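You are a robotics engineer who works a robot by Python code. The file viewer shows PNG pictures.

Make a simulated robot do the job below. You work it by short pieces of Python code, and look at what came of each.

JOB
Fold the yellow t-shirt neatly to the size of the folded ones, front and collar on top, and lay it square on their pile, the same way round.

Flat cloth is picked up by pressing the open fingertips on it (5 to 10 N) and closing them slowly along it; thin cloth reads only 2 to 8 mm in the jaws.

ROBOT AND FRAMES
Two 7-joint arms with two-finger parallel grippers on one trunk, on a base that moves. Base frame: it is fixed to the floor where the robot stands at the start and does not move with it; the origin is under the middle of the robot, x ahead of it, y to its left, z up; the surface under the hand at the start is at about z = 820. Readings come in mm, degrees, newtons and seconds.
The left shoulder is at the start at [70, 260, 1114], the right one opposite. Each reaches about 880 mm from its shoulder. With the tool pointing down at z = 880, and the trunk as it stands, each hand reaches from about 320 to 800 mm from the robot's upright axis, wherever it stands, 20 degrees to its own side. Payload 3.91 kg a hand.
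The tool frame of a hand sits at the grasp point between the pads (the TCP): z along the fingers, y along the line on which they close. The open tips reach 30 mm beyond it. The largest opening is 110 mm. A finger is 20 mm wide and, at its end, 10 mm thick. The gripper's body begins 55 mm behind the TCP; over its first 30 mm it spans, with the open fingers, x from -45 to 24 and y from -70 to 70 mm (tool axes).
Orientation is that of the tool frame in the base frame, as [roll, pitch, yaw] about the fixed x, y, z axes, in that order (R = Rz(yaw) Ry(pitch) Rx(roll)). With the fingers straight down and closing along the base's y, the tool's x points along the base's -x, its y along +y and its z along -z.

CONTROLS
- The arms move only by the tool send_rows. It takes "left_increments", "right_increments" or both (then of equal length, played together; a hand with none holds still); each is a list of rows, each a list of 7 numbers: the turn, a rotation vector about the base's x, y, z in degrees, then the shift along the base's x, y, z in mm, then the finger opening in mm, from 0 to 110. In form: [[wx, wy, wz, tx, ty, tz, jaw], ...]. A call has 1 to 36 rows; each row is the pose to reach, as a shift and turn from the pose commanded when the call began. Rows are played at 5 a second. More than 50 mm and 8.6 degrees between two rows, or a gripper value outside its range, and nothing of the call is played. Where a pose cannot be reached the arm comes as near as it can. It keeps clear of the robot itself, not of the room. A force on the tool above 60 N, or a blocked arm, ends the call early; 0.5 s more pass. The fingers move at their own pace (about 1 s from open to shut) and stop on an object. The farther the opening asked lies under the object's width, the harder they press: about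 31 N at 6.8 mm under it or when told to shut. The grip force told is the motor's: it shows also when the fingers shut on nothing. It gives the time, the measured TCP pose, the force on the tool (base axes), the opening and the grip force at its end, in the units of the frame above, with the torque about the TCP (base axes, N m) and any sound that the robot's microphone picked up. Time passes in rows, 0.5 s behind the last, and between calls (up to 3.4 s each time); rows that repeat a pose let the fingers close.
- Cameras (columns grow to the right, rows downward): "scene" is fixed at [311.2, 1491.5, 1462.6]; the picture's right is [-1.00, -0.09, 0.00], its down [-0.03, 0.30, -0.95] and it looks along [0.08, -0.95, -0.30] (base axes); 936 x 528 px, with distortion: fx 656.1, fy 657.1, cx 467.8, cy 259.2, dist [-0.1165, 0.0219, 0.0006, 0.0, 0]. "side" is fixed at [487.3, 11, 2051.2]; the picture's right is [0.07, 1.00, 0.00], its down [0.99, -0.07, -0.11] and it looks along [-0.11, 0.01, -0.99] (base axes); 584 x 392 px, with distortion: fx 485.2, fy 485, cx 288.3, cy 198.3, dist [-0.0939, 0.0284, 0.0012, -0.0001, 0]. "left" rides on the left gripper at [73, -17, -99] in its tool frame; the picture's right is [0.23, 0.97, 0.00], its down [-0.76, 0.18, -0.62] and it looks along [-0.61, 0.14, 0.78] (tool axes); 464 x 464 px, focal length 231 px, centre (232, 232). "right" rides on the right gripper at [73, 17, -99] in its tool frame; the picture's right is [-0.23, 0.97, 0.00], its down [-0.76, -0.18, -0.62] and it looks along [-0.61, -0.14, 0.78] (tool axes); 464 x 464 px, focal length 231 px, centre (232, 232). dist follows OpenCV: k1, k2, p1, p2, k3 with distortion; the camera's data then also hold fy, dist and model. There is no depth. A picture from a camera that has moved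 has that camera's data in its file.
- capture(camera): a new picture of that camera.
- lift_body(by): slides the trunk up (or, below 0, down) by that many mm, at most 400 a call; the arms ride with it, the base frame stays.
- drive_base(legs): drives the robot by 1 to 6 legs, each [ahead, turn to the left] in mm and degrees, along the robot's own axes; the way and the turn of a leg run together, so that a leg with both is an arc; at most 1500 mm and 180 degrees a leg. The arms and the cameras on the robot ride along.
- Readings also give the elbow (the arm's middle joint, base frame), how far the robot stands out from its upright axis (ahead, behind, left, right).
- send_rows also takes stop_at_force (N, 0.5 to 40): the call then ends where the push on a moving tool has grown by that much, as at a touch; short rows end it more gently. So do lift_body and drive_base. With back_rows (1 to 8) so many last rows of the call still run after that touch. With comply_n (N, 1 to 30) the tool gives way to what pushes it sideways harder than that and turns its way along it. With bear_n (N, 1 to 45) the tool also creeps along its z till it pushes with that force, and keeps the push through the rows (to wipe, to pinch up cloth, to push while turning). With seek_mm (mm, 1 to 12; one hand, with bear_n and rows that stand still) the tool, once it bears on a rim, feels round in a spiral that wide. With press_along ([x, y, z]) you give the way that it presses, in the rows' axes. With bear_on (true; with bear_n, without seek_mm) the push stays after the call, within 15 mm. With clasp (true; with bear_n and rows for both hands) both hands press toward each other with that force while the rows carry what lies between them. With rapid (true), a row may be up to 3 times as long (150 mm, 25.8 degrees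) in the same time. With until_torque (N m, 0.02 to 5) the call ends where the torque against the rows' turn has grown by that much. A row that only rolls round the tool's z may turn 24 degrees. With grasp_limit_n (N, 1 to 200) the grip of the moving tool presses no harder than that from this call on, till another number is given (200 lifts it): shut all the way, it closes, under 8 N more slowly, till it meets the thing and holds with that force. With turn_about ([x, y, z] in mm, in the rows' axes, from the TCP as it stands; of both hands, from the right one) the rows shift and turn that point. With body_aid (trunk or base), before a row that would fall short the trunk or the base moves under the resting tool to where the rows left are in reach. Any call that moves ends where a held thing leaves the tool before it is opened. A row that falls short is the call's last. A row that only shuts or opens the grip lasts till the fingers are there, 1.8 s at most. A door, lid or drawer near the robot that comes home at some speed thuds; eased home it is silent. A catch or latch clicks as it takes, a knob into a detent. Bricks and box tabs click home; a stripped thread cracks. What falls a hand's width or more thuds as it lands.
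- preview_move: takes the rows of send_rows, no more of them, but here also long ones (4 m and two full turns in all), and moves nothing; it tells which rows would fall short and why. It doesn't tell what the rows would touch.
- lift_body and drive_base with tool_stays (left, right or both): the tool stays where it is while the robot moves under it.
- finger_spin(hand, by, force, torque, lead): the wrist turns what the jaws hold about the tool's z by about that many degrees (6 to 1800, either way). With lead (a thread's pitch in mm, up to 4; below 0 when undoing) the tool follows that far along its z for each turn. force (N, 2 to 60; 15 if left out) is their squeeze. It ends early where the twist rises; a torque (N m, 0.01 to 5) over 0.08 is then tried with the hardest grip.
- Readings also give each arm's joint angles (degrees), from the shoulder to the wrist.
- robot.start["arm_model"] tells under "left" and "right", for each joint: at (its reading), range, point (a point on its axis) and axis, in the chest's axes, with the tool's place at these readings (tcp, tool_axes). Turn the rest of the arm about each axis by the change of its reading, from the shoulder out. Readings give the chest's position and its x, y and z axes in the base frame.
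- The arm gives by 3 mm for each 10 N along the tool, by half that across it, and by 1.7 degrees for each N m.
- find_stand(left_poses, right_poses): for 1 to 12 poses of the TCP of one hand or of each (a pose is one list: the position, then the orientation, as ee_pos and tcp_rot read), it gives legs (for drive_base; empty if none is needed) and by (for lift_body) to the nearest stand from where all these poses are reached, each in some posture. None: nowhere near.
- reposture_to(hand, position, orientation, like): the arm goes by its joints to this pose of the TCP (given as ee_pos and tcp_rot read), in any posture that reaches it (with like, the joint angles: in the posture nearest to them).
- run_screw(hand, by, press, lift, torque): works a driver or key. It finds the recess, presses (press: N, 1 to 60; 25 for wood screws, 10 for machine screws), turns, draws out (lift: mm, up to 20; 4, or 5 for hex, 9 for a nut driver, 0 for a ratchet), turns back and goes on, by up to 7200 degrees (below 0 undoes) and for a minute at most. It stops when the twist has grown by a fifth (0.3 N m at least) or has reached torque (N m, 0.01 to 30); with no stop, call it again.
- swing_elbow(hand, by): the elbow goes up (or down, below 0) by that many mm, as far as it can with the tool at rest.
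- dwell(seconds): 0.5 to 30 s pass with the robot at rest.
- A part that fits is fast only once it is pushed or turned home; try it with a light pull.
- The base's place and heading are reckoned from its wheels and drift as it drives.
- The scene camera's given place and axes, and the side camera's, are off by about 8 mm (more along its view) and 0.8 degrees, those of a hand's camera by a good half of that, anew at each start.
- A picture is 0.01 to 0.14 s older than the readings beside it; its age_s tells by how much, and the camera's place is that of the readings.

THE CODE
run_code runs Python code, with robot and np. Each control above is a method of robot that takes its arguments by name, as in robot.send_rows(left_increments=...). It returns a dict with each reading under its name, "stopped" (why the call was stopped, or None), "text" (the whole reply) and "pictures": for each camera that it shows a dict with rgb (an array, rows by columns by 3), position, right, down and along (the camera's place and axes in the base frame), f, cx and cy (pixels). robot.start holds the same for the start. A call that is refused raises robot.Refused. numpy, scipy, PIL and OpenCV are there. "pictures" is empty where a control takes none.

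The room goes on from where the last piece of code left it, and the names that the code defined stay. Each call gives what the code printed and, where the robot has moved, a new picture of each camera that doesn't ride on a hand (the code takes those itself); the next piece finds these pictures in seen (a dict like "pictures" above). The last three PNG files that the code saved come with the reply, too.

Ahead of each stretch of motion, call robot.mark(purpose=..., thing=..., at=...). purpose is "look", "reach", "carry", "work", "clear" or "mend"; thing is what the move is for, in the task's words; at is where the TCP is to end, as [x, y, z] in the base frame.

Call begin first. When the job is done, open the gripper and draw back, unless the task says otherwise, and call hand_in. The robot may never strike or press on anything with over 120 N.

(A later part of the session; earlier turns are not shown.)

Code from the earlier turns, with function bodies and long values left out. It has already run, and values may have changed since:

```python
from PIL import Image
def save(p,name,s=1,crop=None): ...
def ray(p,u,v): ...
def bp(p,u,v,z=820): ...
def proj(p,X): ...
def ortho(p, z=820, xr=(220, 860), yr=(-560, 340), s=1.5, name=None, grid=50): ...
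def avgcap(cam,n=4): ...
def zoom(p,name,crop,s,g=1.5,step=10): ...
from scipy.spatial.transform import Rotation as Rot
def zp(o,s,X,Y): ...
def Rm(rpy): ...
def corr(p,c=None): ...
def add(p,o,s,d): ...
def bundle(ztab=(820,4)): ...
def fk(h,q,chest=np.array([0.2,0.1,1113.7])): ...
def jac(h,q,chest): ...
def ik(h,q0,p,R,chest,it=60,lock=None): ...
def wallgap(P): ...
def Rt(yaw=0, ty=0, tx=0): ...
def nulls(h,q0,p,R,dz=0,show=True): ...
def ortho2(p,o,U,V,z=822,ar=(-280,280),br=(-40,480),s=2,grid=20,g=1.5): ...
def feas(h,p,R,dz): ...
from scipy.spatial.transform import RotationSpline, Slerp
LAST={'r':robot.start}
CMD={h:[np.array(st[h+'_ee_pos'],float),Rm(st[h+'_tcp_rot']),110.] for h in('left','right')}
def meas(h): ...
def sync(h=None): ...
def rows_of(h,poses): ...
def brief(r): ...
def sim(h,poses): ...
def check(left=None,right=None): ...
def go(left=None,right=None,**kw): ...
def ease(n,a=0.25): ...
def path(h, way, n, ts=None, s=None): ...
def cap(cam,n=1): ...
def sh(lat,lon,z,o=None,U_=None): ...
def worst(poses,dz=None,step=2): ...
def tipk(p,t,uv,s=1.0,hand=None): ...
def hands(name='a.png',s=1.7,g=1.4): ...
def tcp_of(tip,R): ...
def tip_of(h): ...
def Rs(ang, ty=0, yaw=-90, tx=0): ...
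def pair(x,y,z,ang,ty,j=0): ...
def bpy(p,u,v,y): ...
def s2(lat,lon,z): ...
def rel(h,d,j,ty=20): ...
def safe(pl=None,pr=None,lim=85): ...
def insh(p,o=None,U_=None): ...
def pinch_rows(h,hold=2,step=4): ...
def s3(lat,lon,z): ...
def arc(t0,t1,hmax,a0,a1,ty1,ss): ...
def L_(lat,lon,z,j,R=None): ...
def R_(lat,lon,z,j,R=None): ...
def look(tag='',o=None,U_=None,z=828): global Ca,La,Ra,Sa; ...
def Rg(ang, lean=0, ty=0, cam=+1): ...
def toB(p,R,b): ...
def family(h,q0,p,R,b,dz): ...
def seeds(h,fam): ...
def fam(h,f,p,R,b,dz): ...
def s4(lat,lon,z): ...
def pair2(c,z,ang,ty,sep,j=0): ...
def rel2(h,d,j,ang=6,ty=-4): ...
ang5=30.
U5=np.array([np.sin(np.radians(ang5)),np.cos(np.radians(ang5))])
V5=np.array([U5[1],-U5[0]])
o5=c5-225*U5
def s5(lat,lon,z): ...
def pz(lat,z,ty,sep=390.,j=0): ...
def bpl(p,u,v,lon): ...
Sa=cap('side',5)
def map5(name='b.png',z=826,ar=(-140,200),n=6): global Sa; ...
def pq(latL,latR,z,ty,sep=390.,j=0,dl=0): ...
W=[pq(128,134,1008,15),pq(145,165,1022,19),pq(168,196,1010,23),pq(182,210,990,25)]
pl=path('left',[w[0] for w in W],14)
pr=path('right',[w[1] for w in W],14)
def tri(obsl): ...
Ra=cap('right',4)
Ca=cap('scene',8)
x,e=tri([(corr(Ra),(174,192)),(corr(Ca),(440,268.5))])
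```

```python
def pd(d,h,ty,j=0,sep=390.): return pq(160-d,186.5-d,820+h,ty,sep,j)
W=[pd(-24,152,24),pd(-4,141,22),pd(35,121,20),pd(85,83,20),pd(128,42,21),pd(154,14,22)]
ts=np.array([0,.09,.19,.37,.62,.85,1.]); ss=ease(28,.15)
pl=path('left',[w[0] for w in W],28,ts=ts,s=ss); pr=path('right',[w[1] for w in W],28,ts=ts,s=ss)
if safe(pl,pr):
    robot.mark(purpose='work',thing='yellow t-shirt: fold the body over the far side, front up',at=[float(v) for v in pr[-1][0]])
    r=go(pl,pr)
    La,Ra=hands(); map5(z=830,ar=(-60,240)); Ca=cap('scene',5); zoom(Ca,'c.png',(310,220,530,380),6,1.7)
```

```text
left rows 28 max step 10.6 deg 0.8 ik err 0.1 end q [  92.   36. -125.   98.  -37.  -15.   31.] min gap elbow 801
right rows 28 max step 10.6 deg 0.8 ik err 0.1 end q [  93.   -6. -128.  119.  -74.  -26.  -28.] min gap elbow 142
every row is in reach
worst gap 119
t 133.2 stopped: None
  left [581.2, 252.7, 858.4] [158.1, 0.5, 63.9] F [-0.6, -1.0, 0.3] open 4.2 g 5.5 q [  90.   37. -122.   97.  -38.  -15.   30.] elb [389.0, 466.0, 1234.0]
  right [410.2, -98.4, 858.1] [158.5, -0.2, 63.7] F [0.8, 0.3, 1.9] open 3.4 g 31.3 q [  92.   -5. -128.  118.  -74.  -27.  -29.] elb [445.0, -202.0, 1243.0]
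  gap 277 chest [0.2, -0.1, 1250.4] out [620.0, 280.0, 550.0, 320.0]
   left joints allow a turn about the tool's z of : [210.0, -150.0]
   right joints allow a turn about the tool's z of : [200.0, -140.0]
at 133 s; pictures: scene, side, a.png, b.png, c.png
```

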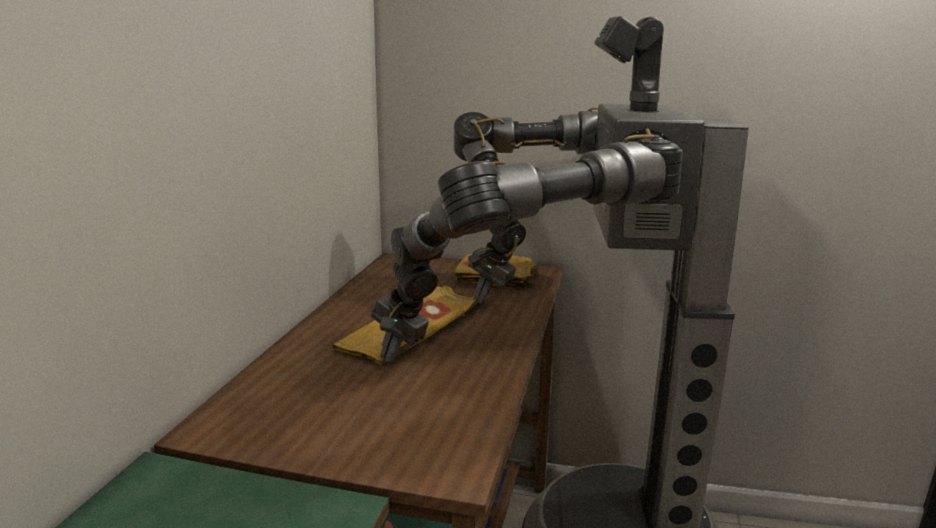

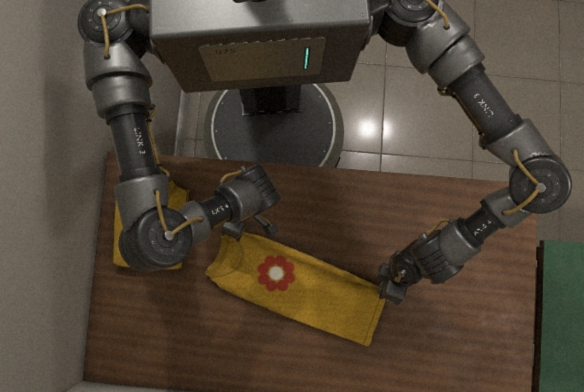

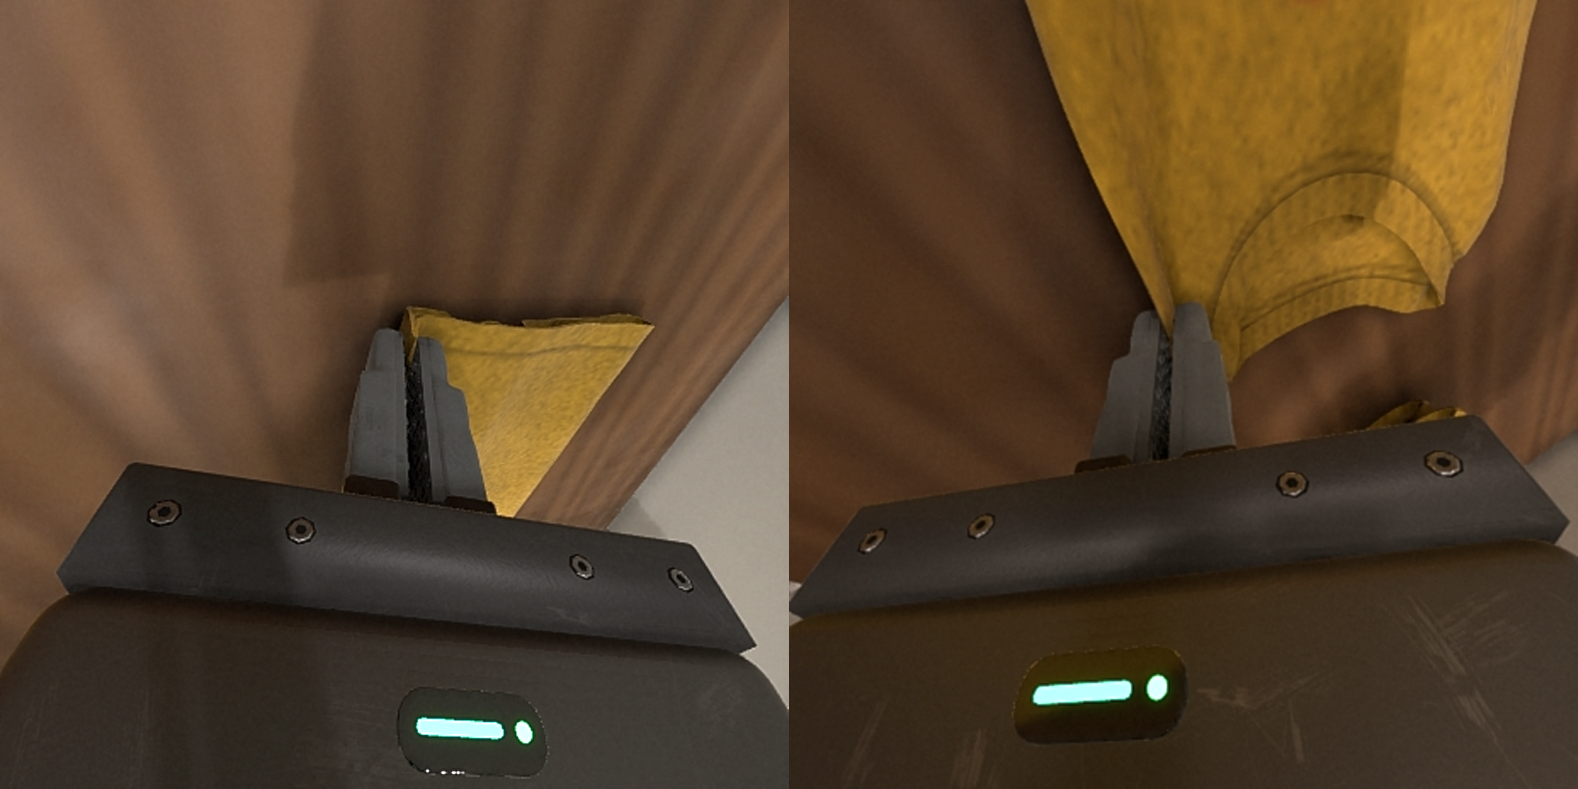

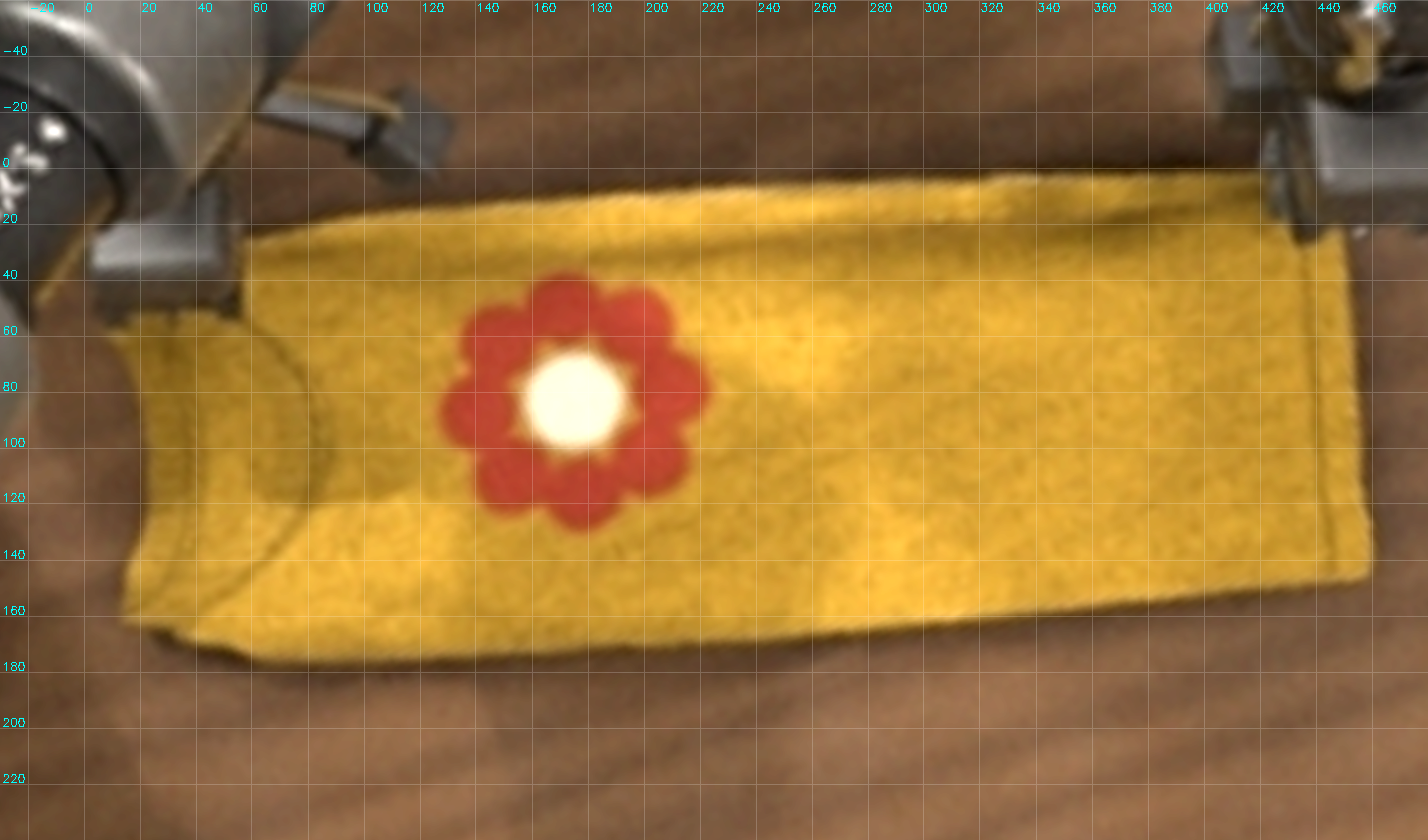

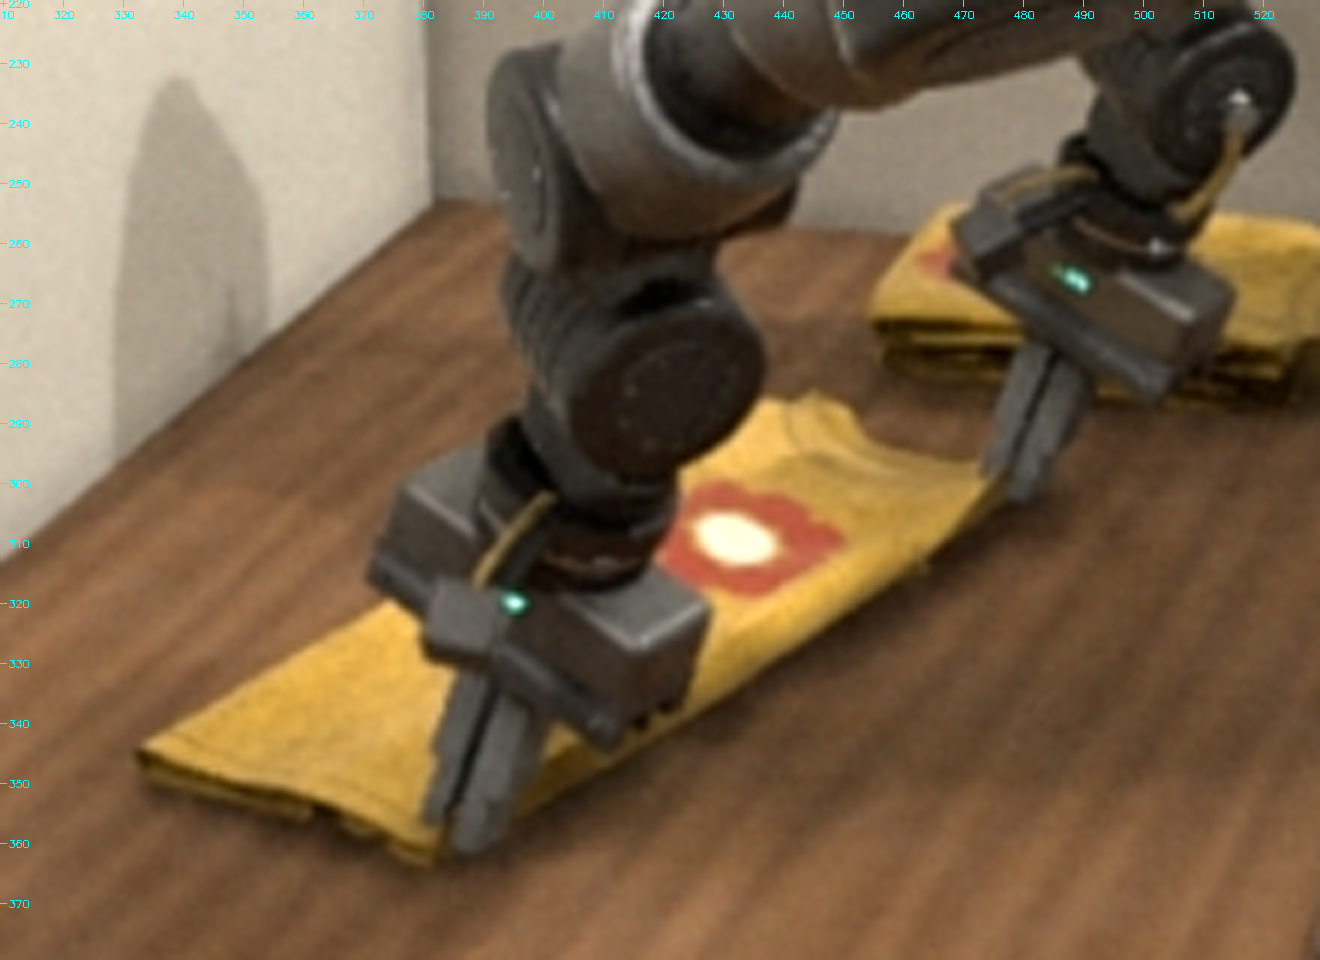

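```python
def pe(dL,dR,h,ty,j=0,sep=390.): return pq(130-dL,164-dR,820+h,ty,sep,j)
W=[pe(104,112,46,21),pe(72,78,90,20),pe(50,53,130,19),pe(50,51,143,19),pe(66,66,126,19),pe(98,98,86,20),pe(134,134,42,21),pe(156,156,14,22)]
ts=np.array([0,.12,.26,.40,.48,.57,.71,.88,1.]); ss=ease(32,.1)
pl=path('left',[w[0] for w in W],32,ts=ts,s=ss); pr=path('right',[w[1] for w in W],32,ts=ts,s=ss)
if safe(pl,pr):
    robot.mark(purpose='work',thing='yellow t-shirt: roll the side fold out to the width of the pile',at=[float(v) for v in pr[-1][0]])
    r=go(pl,pr)
    La,Ra=hands(); map5(z=830,ar=(-80,220)); Ca=cap('scene',5); zoom(Ca,'c.png',(310,220,530,380),6,1.7)
```

```text
left rows 32 max step 13.8 deg 0.3 ik err 0.1 end q [  91.   41. -123.  104.  -39.  -19.   31.] min gap elbow 879
right rows 32 max step 14.1 deg 0.3 ik err 0.1 end q [  92.  -10. -128.  121.  -76.  -27.  -23.] min gap elbow 177
every row is in reach
worst gap 163
t 140.2 stopped: None
  left [553.7, 268.2, 858.2] [158.0, 0.3, 64.8] F [-0.8, -0.7, -0.1] open 4.2 g 6.0 q [  91.   41. -123.  103.  -39.  -19.   31.] elb [373.0, 488.0, 1234.0]
  right [389.2, -86.0, 858.5] [158.4, -0.1, 64.7] F [0.8, 0.6, 1.3] open 3.4 g 31.3 q [  92.   -9. -128.  120.  -76.  -27.  -23.] elb [440.0, -176.0, 1241.0]
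  gap 302 chest [0.2, 0.2, 1248.2] out [590.0, 280.0, 570.0, 320.0]
   left joints allow a turn about the tool's z of : [210.0, -150.0]
   right joints allow a turn about the tool's z of : [190.0, -150.0]
at 140 s; pictures: scene, side, a.png, b.png, c.png
```

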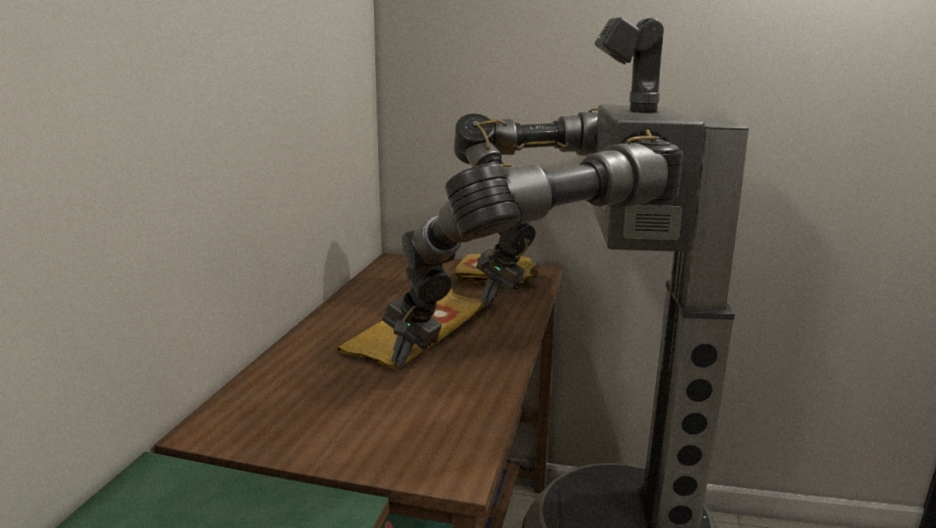

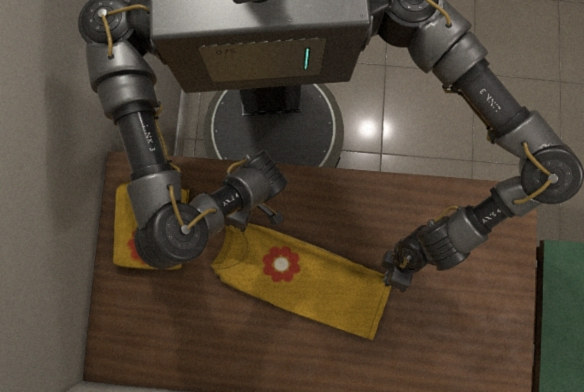

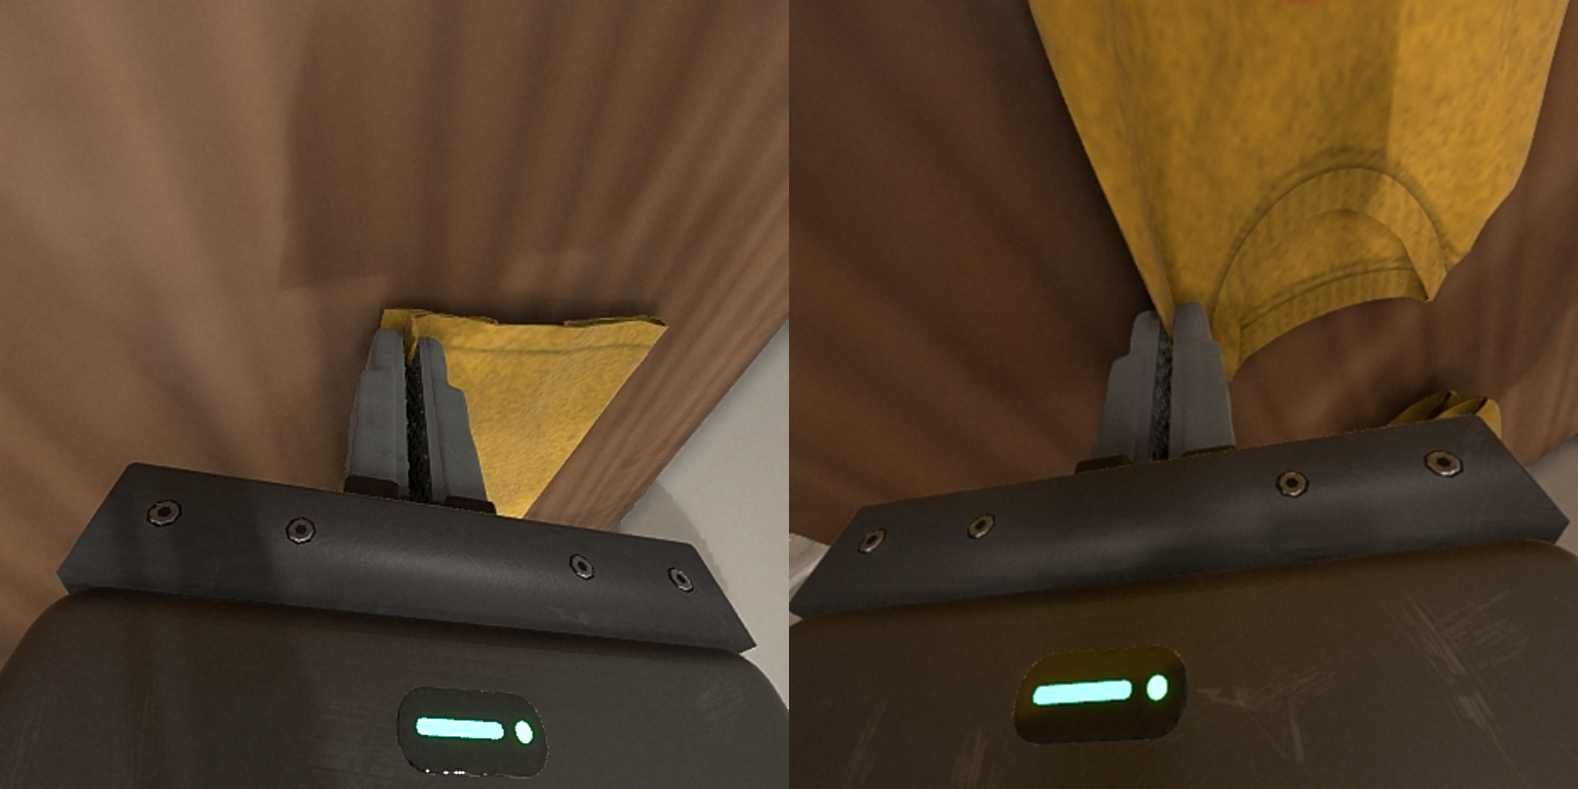

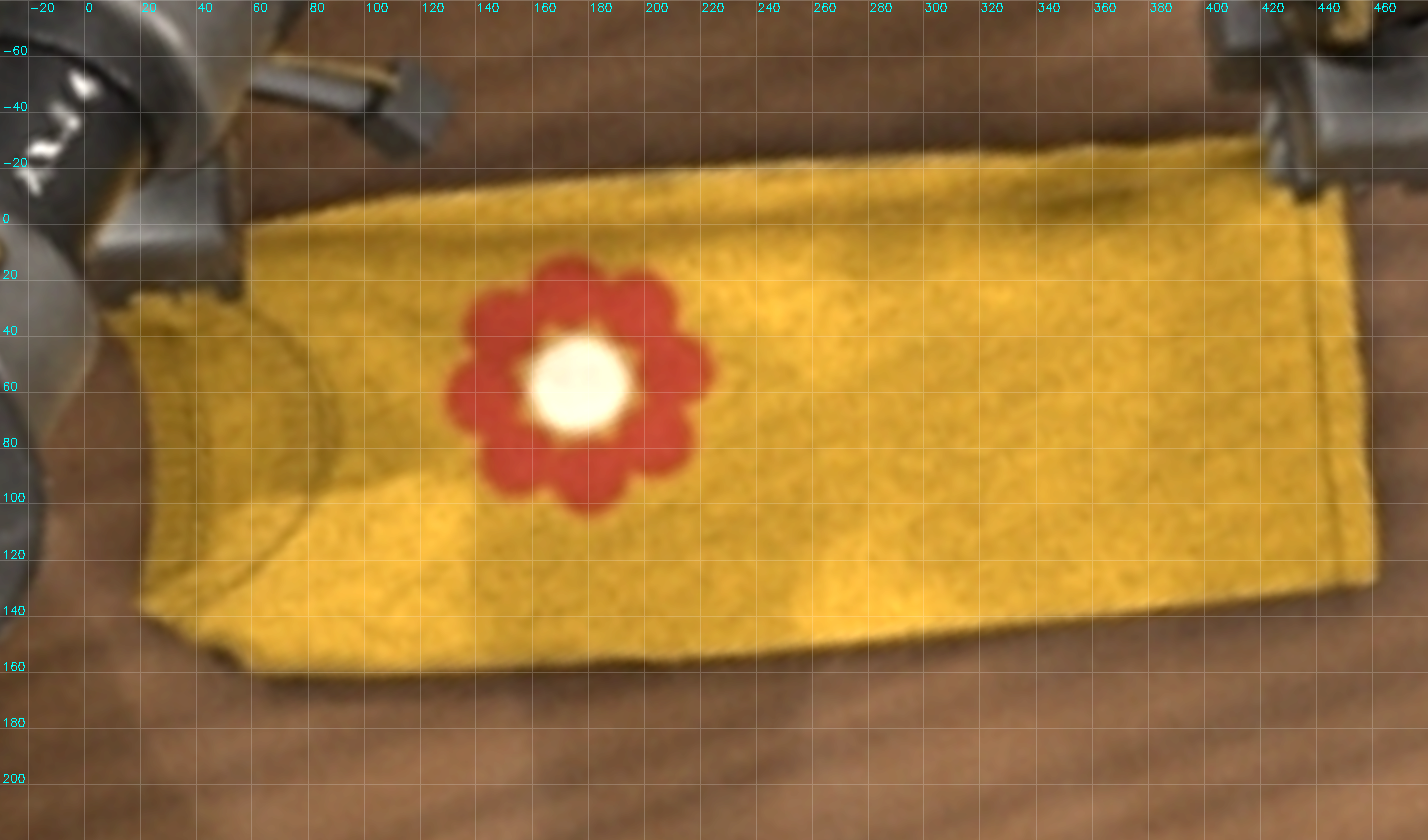

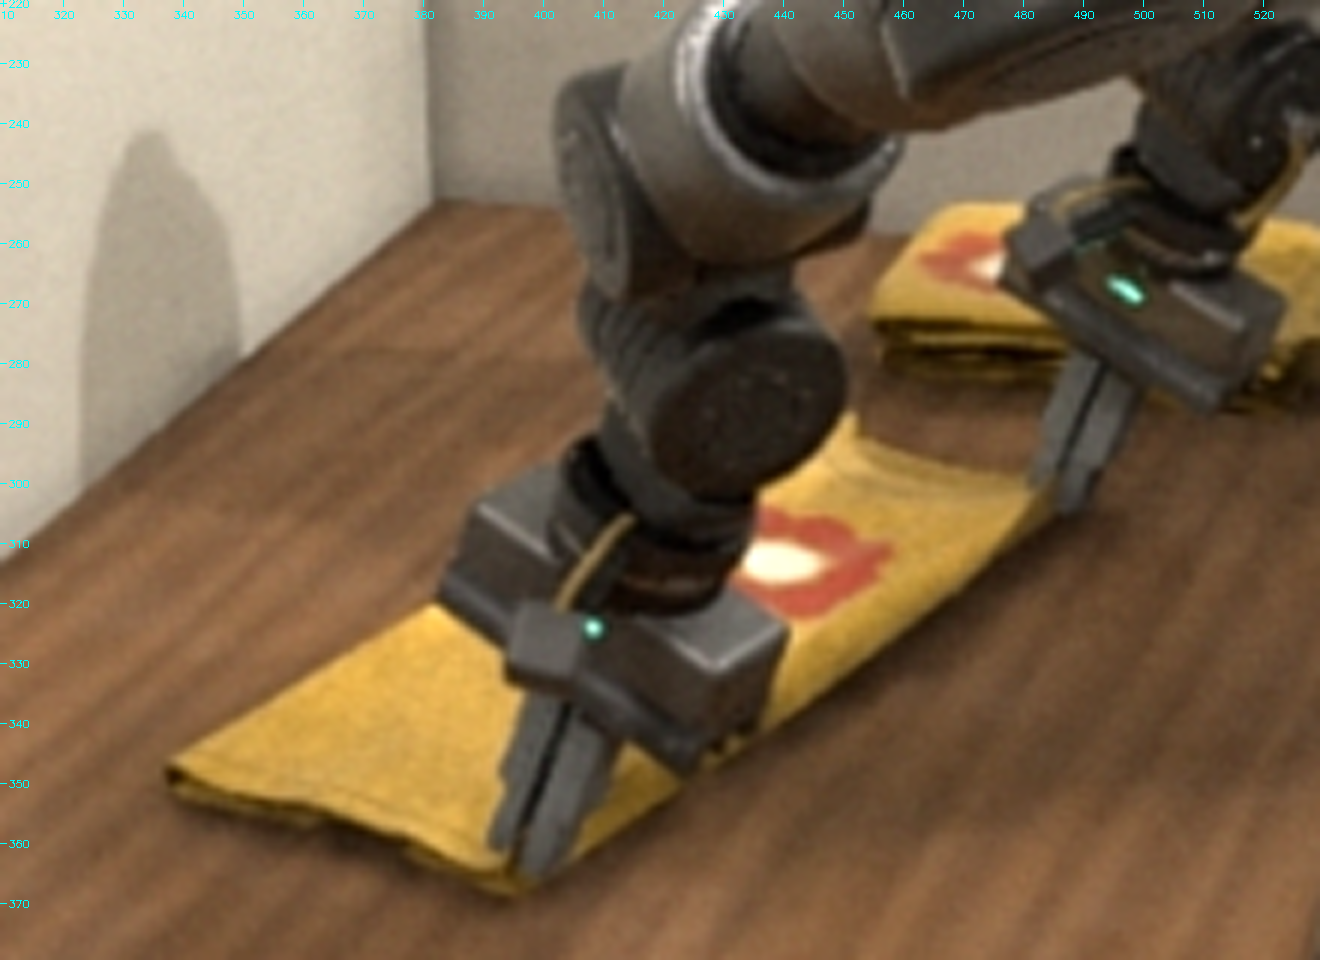

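```python
def segd(a,b,c,d):
    t=np.linspace(0,1,12)[:,None]; A=a+(b-a)*t; B=c+(d-c)*t
    return np.sqrt(((A[:,None]-B[None])**2).sum(-1)).min()
def caps(p,R,pts,ax):
    T=lambda v:p+R@np.array(v,float)
    return [('upper',pts[1],pts[3],52),('elbow',pts[3]-30*ax[3],pts[3]+30*ax[3],60),('fore',pts[3],pts[4],46),('j5',pts[4]-15*ax[4],pts[4]+15*ax[4],45),('j6',pts[5]-15*ax[5],pts[5]+15*ax[5],48),('j7',pts[5],T([0,0,-125]),40),
            ('body',T([-10,-45,-85]),T([-10,45,-85]),38),('cam',T([73,0,-99]),T([20,0,-150]),24),('fing',T([0,0,-55]),T([0,0,20]),14)]
def basepose():
    r=LAST['r']; A=np.array(r['chest axes']).T; return np.array(r['chest position'],float),A
def simw(h,poses,q=None,chest=None,A=None):
    if chest is None: chest,A=basepose()
    q=np.array(LAST['r'][h+'_joint angles'],float) if q is None else q; out=[]
    for p,R,j in poses:
        q,e,_=ik(h,q,A.T@(np.asarray(p,float)-chest),A.T@R,np.zeros(3))
        pp,RR,pts,ax=fk(h,q,np.zeros(3)); out.append((q,e,caps(A@pp+chest,A@RR,pts@A.T+chest,ax@A.T)))
    return out
def clear2(pl,pr,**kw):
    a=simw('left',pl,kw.get('ql'),kw.get('chest'),kw.get('A')); b=simw('right',pr,kw.get('qr'),kw.get('chest'),kw.get('A'))
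    best=(1e9,); wb=(1e9,)
    for i,((_,_,ca),(_,_,cb)) in enumerate(zip(a,b)):
        for x in ca:
            for y in cb:
                d=segd(x[1],x[2],y[1],y[2])-x[3]-y[3]
                if d<best[0]: best=(round(d),i,x[0],y[0])
        for y in cb:
            d=min(wallgap(y[1]),wallgap(y[2]))-y[3]
            if d<wb[0]: wb=(round(d),i,y[0])
    print('arm-arm',best,'wall',wb,'ik',round(max(e for _,e,_ in a)),round(max(e for _,e,_ in b)),'\n qL',np.round(a[-1][0]),'qR',np.round(b[-1][0]))
    return a[-1][0],b[-1][0]
ang6=25.; U6=np.array([np.sin(np.radians(ang6)),np.cos(np.radians(ang6))]); V6=np.array([U6[1],-U6[0]])
o6=s5(60,177,0)[:2]-167*U6
def s6(lat,lon,z): return sh(lat,lon,z,o6,U6)
sync()
def rel3(h,dv,dz,j,ty):
    R=Rs(ang6,ty); return (tcp_of(tip_of(h)+np.r_[dv*V6,dz],R),R,j)
a={h:[rel3(h,0,1,14,22),rel3(h,-1,2,24,21),rel3(h,-3,4,34,20),rel3(h,-6,7,38,18),rel3(h,-9,13,38,15),rel3(h,-10,25,38,12),rel3(h,-8,42,40,10)] for h in CMD}
RgL=Rg(ang6,16,0,-1); RgR=Rg(ang6,5,0,1)
tgL=(tcp_of(s6(-56,230,868),RgL),RgL,56); tgR=(tcp_of(s6(56,230,868),RgR),RgR,56)
b={}
for h,tg_ in(('left',tgL),('right',tgR)):
    keep=CMD[h]; CMD[h]=list(a[h][-1]); p0=CMD[h][0]
    Rm_=Slerp([0,1],Rot.from_matrix([CMD[h][1],tg_[1]]))(.5).as_matrix()
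    b[h]=path(h,[((p0+tg_[0])/2+[0,0,22],Rm_,48),tg_],17,s=np.sin(np.linspace(0,1,18)[1:]*np.pi/2)*.3+np.linspace(0,1,18)[1:]*.7); CMD[h]=keep
pl=a['left']+b['left']; pr=a['right']+b['right']
qa,qb=clear2(pl,pr); print(safe(pl,pr))
```

```text
arm-arm (6, 18, 'body', 'body') wall (114, 0, 'upper') ik 0 0 
 qL [  89.   15. -110.  112.  -66.  -23.  159.] qR [  89.  -14. -114.   52.  -71.    9.    4.]
left rows 24 max step 17.5 deg 6.2 ik err 0.0 end q [  89.   15. -110.  112.  -66.  -23.  159.] min gap elbow 806
right rows 24 max step 17.5 deg 6.2 ik err 0.0 end q [  89.  -14. -114.   52.  -71.    9.    4.] min gap elbow 240
every row is in reach
worst gap 217
True
at 140 s; pictures: scene, side
```

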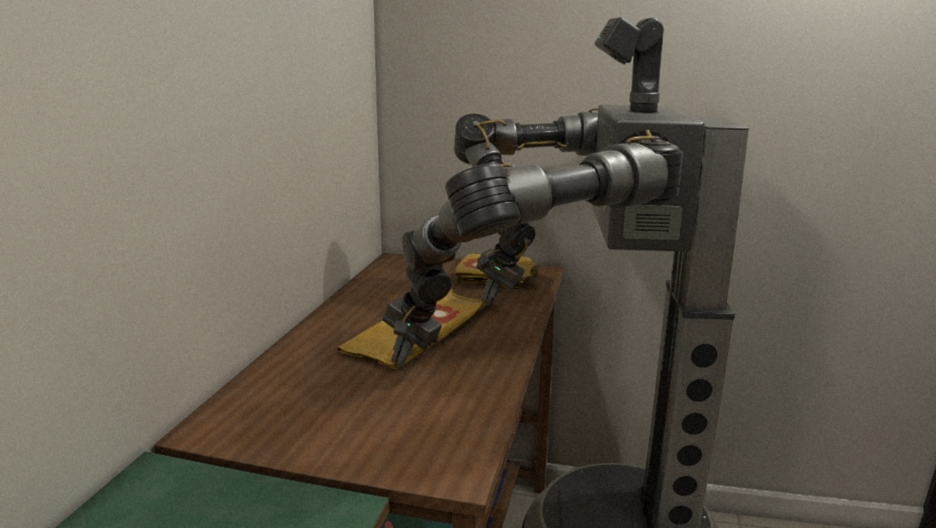

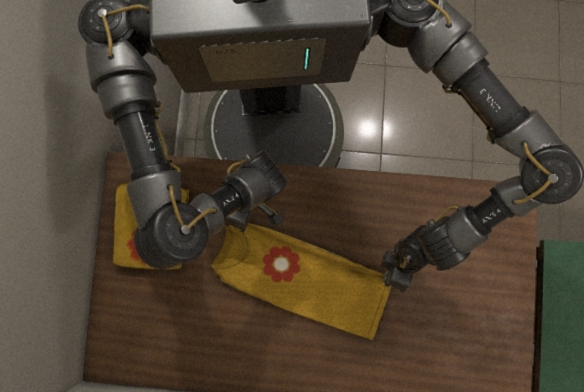

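```python
def duo(c,z,ang,lL,lR,ty,sep=112.,j=0):
    v=np.array([np.cos(np.radians(ang)),-np.sin(np.radians(ang)),0]); t=np.array([c[0],c[1],z],float)
    RL_=Rg(ang,lL,ty,-1); RR_=Rg(ang,lR,ty,1)
    return (tcp_of(t-sep/2*v,RL_),RL_,j),(tcp_of(t+sep/2*v,RR_),RR_,j)
def lin(A_,B_,n):
    out=[]
    for t in np.linspace(0,1,n+1)[1:]:
        out.append(duo(*[np.array(x,float)*(1-t)+np.array(y,float)*t for x,y in zip(A_,B_)]))
    return [o[0] for o in out],[o[1] for o in out]
cm=s6(0,230,0)[:2]; print(cm)
K0=(cm,826,25,16,5,0); K1=(cm,1000,30,18,7,0); K2=(cm+[-20,-25],1100,50,22,11,0)
ch,A0=basepose(); ql,qr=qa,qb
for A_,B_ in(((cm,868,25,16,5,0),K0),(K0,K1),(K1,K2)):
    l_,r_=lin(A_,B_,6); ql,qr=clear2(l_,r_,ql=ql,qr=qr,chest=ch,A=A0)
for th in(-25,-30):
    print('--- base',th)
    A1=Rot.from_euler('z',th,degrees=True).as_matrix()@A0; c2=(Rot.from_euler('z',th,degrees=True).as_matrix()@np.r_[K2[0],0])[:2]
    K3=(c2,1100,50-th,22,11,0); K4=((275,-296),1095,97.5,33,22,-30); K5=((380,-310),990,97.5,33,22,-22); K6=((475,-322),872,97.5,33,22,-12)
    q1,q2=ql,qr
    for A_,B_ in((K3,K4),(K4,K5),(K5,K6)):
        l_,r_=lin(A_,B_,8); q1,q2=clear2(l_,r_,ql=q1,qr=q2,chest=ch,A=A1)
```

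```text
[536.58647472  55.5281712 ]
arm-arm (10, 5, 'j5', 'j5') wall (114, 0, 'upper') ik 0 0 
 qL [  84.   15. -112.  108.  -62.  -27.  154.] qR [  85.  -16. -117.   47.  -67.    8.    2.]
arm-arm (12, 0, 'j5', 'j5') wall (114, 0, 'upper') ik 0 0 
 qL [ 104.   19. -102.  121.  -71.   -9.  161.] qR [ 102.  -12. -106.   61.  -82.   13.   12.]
arm-arm (25, 5, 'j6', 'j5') wall (114, 0, 'upper') ik 0 0 
 qL [113.  25. -94. 123. -69.   4. 141.] qR [ 118.   -8. -108.   76.  -84.   24.   39.]
--- base -25
arm-arm (19, 4, 'j6', 'j5') wall (-19, 7, 'elbow') ik 0 0 
 qL [ 97.  15. -85. 119. -49.  11. 138.] qR [ 126.    3. -124.  110.  -84.   47.   61.]
arm-arm (15, 7, 'j6', 'j5') wall (-16, 0, 'elbow') ik 0 0 
 qL [ 90.  17. -95. 103. -47.   9. 113.] qR [ 113.   -6. -134.   87.  -79.   36.   54.]
arm-arm (13, 7, 'j6', 'j5') wall (20, 0, 'elbow') ik 0 0 
 qL [  82.   15. -105.   83.  -40.    7.   90.] qR [  96.  -14. -145.   58.  -69.   30.   49.]
--- base -30
arm-arm (14, 7, 'j6', 'j5') wall (-2, 7, 'elbow') ik 0 0 
 qL [ 97.  21. -85. 124. -49.   8. 142.] qR [ 126.   -4. -125.  104.  -84.   48.   55.]
arm-arm (8, 7, 'j6', 'j5') wall (2, 0, 'elbow') ik 0 0 
 qL [ 89.  24. -94. 109. -48.   6. 115.] qR [ 113.  -13. -136.   79.  -78.   39.   49.]
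arm-arm (2, 7, 'j6', 'j5') wall (40, 0, 'elbow') ik 0 0 
 qL [  81.   22. -103.   90.  -41.    3.   92.] qR [  91.  -23. -147.   42.  -75.   34.   38.]
at 140 s; pictures: none, as the robot has not moved
```

```python
Sx=cap('side',8); zoom(Sx,'a.png',(140,70,230,170),10,2.2)
Cx=cap('scene',6); zoom(Cx,'b.png',(520,440,936,528),3,2.2,step=20)
for th in (-25,-28):
  for lean in (22,26,30):
    for tys in ((-30,-22,-12),(-42,-30,-12)):
        s=f'th {th} lean {lean} ty {tys[0]}: '
        for c,z,ty in zip(((275,-296),(380,-310),(475,-322)),(1095,990,872),tys):
            _,(p,R,_j)=duo(c,z,97.5,35,lean,ty); o=fam('right','up',p,R,(0,0,th),135)
            if o:
                g=[wallgap(pt[3]) for _,pt in o]; j5=np.array([q[4] for q,_ in o]); s+=f' | {g[0]:.0f}..{min(g):.0f} (j5=-72: {g[int(np.argmin(abs(j5+72)))]:.0f}) j2 {min(q[1] for q,_ in o):.0f}'
            else: s+=' | none'
        print(s)
```

```text
th -25 lean 22 ty -30:  | 142..61 (j5=-72: 85) j2 -9 | 136..88 (j5=-72: 114) j2 -11 | 146..130 (j5=-72: 142) j2 -14
th -25 lean 22 ty -42:  | 148..116 (j5=-72: 140) j2 -12 | 147..131 (j5=-72: 147) j2 -14 | 146..130 (j5=-72: 142) j2 -14
th -25 lean 26 ty -30:  | 165..81 (j5=-72: 106) j2 -13 | 150..108 (j5=-72: 135) j2 -14 | 163..149 (j5=-72: 163) j2 -17
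th -25 lean 26 ty -42:  | 168..134 (j5=-72: 159) j2 -14 | 160..148 (j5=-72: 160) j2 -16 | 163..149 (j5=-72: 163) j2 -17
th -25 lean 30 ty -30:  | 178..101 (j5=-72: 128) j2 -15 | 165..128 (j5=-72: 157) j2 -16 | 177..169 (j5=-72: 177) j2 -19
th -25 lean 30 ty -42:  | 185..150 (j5=-72: 176) j2 -17 | 171..165 (j5=-72: 171) j2 -18 | 177..169 (j5=-72: 177) j2 -19
th -28 lean 22 ty -30:  | 151..72 (j5=-72: 96) j2 -13 | 138..100 (j5=-72: 125) j2 -14 | 158..152 (j5=-72: 158) j2 -19
th -28 lean 22 ty -42:  | 162..132 (j5=-72: 154) j2 -16 | 156..146 (j5=-72: 156) j2 -18 | 158..152 (j5=-72: 158) j2 -19
th -28 lean 26 ty -30:  | 174..92 (j5=-72: 117) j2 -16 | 152..120 (j5=-72: 145) j2 -17 | 174..171 (j5=-72: 174) j2 -22
th -28 lean 26 ty -42:  | 180..148 (j5=-72: 172) j2 -19 | 168..163 (j5=-72: 168) j2 -20 | 174..171 (j5=-72: 174) j2 -22
th -28 lean 30 ty -30:  | 187..112 (j5=-72: 139) j2 -18 | 166..139 (j5=-72: 166) j2 -19 | none
th -28 lean 30 ty -42:  | 189..164 (j5=-72: 189) j2 -20 | 179..179 (j5=-72: 179) j2 -22 | none
at 140 s; pictures: a.png, b.png
```

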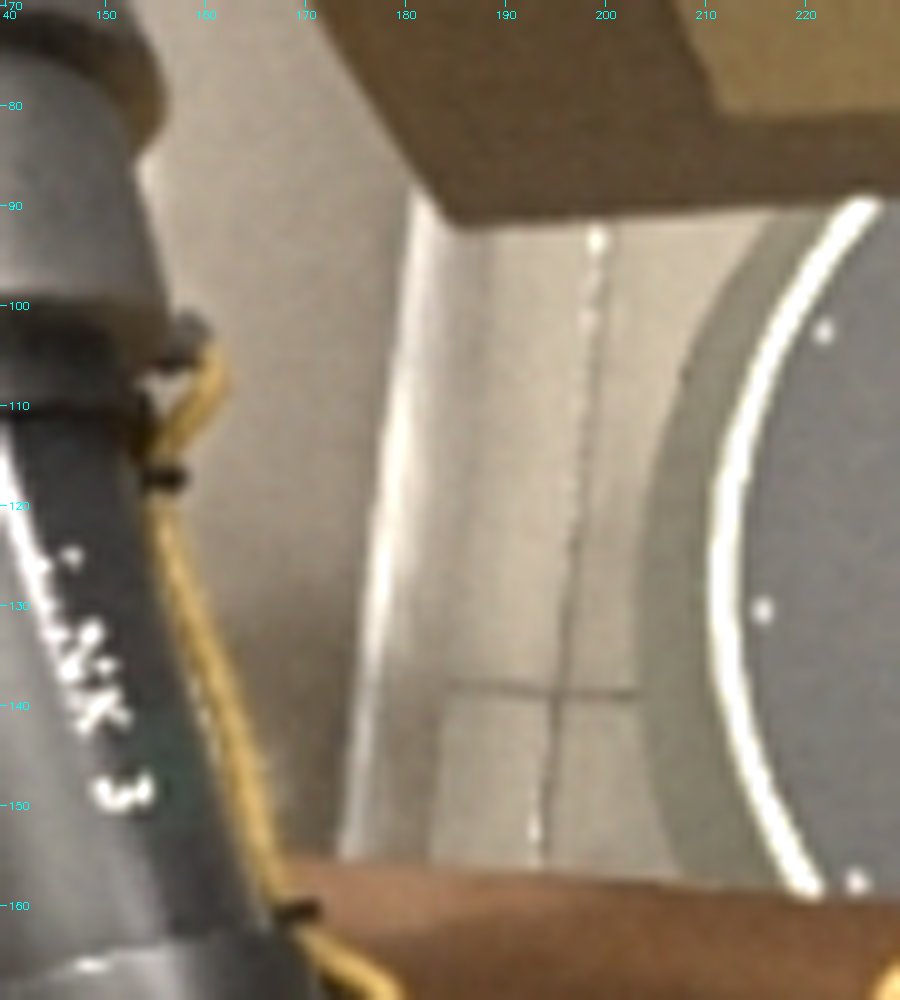

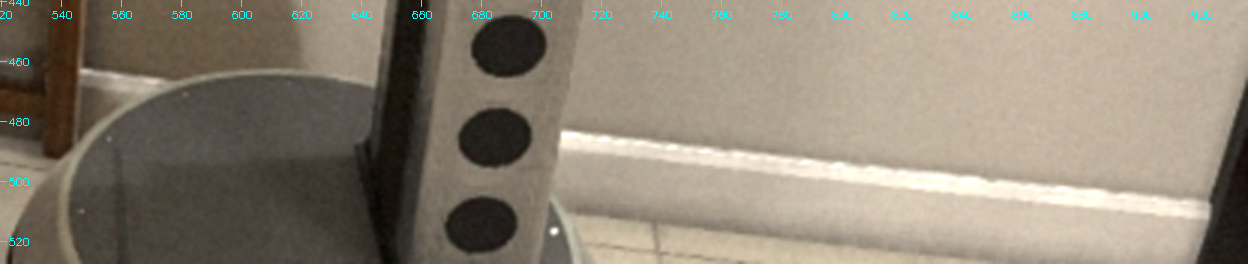

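```python
import inspect
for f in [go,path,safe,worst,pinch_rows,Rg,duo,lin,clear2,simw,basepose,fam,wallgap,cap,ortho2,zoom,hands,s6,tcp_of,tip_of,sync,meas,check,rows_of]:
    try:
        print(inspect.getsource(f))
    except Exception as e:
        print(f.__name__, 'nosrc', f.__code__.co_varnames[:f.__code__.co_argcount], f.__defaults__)
print(CMD)
print(len(pl),len(pr))
for a,b in zip(pl,pr):
    print(np.round(tip_of(a[0],a[1]),0),round(a[2]),np.round(tip_of(b[0],b[1]),0),round(b[2]))
```

```text
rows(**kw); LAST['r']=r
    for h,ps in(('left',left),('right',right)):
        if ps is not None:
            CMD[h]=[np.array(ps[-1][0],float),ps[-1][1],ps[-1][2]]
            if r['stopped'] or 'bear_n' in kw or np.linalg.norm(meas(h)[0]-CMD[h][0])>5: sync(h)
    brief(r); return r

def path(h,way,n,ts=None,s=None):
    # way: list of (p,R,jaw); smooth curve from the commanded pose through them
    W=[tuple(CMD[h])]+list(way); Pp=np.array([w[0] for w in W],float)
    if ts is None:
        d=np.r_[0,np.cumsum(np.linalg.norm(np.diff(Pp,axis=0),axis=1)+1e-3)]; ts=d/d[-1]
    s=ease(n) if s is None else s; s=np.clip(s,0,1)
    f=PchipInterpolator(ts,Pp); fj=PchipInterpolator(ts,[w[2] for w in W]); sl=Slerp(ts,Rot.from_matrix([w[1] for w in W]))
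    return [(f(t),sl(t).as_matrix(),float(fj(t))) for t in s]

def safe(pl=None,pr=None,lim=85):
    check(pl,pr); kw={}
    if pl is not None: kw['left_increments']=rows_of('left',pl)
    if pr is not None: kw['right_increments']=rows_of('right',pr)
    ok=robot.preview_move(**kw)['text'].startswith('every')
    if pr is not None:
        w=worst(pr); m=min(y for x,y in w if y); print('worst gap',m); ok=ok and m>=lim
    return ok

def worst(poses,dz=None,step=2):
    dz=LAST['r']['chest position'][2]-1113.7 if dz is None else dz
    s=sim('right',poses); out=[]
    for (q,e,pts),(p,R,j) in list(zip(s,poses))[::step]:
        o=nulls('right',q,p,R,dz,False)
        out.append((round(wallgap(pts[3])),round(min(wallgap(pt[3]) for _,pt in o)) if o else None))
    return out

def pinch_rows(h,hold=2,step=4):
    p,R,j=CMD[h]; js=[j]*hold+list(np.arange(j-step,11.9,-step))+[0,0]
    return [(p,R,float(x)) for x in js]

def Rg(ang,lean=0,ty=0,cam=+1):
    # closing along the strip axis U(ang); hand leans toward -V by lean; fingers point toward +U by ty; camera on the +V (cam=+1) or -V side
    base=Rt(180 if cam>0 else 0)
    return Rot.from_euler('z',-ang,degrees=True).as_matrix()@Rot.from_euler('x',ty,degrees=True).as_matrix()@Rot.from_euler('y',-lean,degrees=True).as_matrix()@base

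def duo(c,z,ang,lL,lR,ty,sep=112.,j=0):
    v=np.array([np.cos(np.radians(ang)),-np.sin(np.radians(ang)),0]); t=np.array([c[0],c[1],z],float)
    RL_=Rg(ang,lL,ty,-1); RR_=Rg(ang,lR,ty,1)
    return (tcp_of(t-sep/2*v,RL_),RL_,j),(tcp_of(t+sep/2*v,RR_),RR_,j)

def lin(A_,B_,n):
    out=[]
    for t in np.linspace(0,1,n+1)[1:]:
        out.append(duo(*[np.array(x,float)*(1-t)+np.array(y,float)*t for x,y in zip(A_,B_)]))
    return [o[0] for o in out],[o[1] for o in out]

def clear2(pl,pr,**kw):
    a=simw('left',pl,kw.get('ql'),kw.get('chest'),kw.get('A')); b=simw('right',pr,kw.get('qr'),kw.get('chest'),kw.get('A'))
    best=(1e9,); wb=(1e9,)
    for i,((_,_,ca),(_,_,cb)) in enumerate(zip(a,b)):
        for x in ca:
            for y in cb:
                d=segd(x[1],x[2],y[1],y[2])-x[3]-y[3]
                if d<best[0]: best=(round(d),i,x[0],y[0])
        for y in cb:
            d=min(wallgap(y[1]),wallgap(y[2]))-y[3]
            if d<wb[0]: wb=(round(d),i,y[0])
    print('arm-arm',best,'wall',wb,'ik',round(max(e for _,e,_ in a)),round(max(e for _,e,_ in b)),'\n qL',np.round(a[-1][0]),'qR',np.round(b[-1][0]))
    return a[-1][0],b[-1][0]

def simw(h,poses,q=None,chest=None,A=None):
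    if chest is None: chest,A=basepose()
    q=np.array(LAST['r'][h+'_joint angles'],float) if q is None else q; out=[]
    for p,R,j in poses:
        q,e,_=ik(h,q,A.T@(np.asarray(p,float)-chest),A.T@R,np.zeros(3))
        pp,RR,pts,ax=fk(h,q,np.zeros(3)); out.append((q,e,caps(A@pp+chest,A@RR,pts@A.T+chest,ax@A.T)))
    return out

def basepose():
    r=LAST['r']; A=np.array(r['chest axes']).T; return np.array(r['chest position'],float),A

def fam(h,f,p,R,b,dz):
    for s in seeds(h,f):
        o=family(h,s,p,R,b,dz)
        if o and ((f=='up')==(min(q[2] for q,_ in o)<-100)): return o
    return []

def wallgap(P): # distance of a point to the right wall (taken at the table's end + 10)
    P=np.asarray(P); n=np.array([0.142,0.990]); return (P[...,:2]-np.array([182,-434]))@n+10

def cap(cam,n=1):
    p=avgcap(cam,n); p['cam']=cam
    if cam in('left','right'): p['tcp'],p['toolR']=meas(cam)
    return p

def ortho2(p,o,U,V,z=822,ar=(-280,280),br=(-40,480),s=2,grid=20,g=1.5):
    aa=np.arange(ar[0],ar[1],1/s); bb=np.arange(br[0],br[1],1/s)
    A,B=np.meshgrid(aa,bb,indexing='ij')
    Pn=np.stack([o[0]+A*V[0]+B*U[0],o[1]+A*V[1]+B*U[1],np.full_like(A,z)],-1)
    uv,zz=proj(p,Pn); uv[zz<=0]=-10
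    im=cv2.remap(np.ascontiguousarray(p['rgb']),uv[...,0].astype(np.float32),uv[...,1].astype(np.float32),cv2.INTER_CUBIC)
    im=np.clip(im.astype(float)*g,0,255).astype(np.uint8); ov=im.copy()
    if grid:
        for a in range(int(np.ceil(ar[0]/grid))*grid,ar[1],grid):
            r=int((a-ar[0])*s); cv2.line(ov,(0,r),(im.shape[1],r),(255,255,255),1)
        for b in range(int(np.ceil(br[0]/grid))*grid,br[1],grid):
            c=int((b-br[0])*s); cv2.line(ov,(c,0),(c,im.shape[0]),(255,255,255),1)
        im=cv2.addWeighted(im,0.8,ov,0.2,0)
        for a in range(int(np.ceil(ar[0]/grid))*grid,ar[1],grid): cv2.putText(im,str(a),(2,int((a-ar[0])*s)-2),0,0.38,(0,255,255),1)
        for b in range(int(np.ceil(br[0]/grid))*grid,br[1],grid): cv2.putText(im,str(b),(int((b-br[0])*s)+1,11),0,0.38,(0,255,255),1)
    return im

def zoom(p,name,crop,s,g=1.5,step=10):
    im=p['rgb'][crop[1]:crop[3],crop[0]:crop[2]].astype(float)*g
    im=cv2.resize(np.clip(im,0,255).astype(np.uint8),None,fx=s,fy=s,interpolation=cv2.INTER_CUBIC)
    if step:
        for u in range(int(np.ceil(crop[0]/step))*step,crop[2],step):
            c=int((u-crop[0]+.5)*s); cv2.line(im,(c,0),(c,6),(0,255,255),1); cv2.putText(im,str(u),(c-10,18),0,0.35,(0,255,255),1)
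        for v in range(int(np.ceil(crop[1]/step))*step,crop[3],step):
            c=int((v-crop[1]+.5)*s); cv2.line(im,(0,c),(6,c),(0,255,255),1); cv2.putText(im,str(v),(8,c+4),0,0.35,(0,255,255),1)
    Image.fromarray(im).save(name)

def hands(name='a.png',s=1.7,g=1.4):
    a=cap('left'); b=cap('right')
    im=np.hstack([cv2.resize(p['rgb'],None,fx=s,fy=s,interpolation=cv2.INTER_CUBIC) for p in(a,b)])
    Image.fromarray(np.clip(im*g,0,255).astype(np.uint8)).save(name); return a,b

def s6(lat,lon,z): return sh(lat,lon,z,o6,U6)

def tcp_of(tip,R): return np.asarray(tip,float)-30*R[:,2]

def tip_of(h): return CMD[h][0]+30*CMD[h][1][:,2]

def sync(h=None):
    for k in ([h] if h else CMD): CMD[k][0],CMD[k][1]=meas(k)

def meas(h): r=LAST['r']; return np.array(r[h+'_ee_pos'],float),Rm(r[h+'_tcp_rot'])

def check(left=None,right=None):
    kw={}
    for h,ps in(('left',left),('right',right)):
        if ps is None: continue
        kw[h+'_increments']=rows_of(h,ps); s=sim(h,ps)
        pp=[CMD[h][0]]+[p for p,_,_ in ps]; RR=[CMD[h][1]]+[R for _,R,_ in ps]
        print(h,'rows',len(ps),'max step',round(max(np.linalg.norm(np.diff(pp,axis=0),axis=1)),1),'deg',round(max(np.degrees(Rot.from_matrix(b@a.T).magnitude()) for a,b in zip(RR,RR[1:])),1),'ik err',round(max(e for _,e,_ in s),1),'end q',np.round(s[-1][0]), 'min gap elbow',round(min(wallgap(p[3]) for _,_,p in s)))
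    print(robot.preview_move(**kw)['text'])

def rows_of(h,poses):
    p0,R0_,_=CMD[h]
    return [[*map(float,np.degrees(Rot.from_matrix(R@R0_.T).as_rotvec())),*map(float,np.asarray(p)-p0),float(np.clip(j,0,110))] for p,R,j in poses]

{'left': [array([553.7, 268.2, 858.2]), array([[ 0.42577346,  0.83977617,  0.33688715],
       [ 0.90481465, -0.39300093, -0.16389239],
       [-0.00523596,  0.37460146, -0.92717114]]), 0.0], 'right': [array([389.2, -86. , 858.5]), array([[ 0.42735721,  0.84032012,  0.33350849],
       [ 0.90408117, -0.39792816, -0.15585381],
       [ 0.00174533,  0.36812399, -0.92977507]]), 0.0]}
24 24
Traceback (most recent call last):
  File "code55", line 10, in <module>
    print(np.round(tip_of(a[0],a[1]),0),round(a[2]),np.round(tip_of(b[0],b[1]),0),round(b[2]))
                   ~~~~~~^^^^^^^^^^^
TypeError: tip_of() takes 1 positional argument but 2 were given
at 140 s; pictures: none, as the robot has not moved
```

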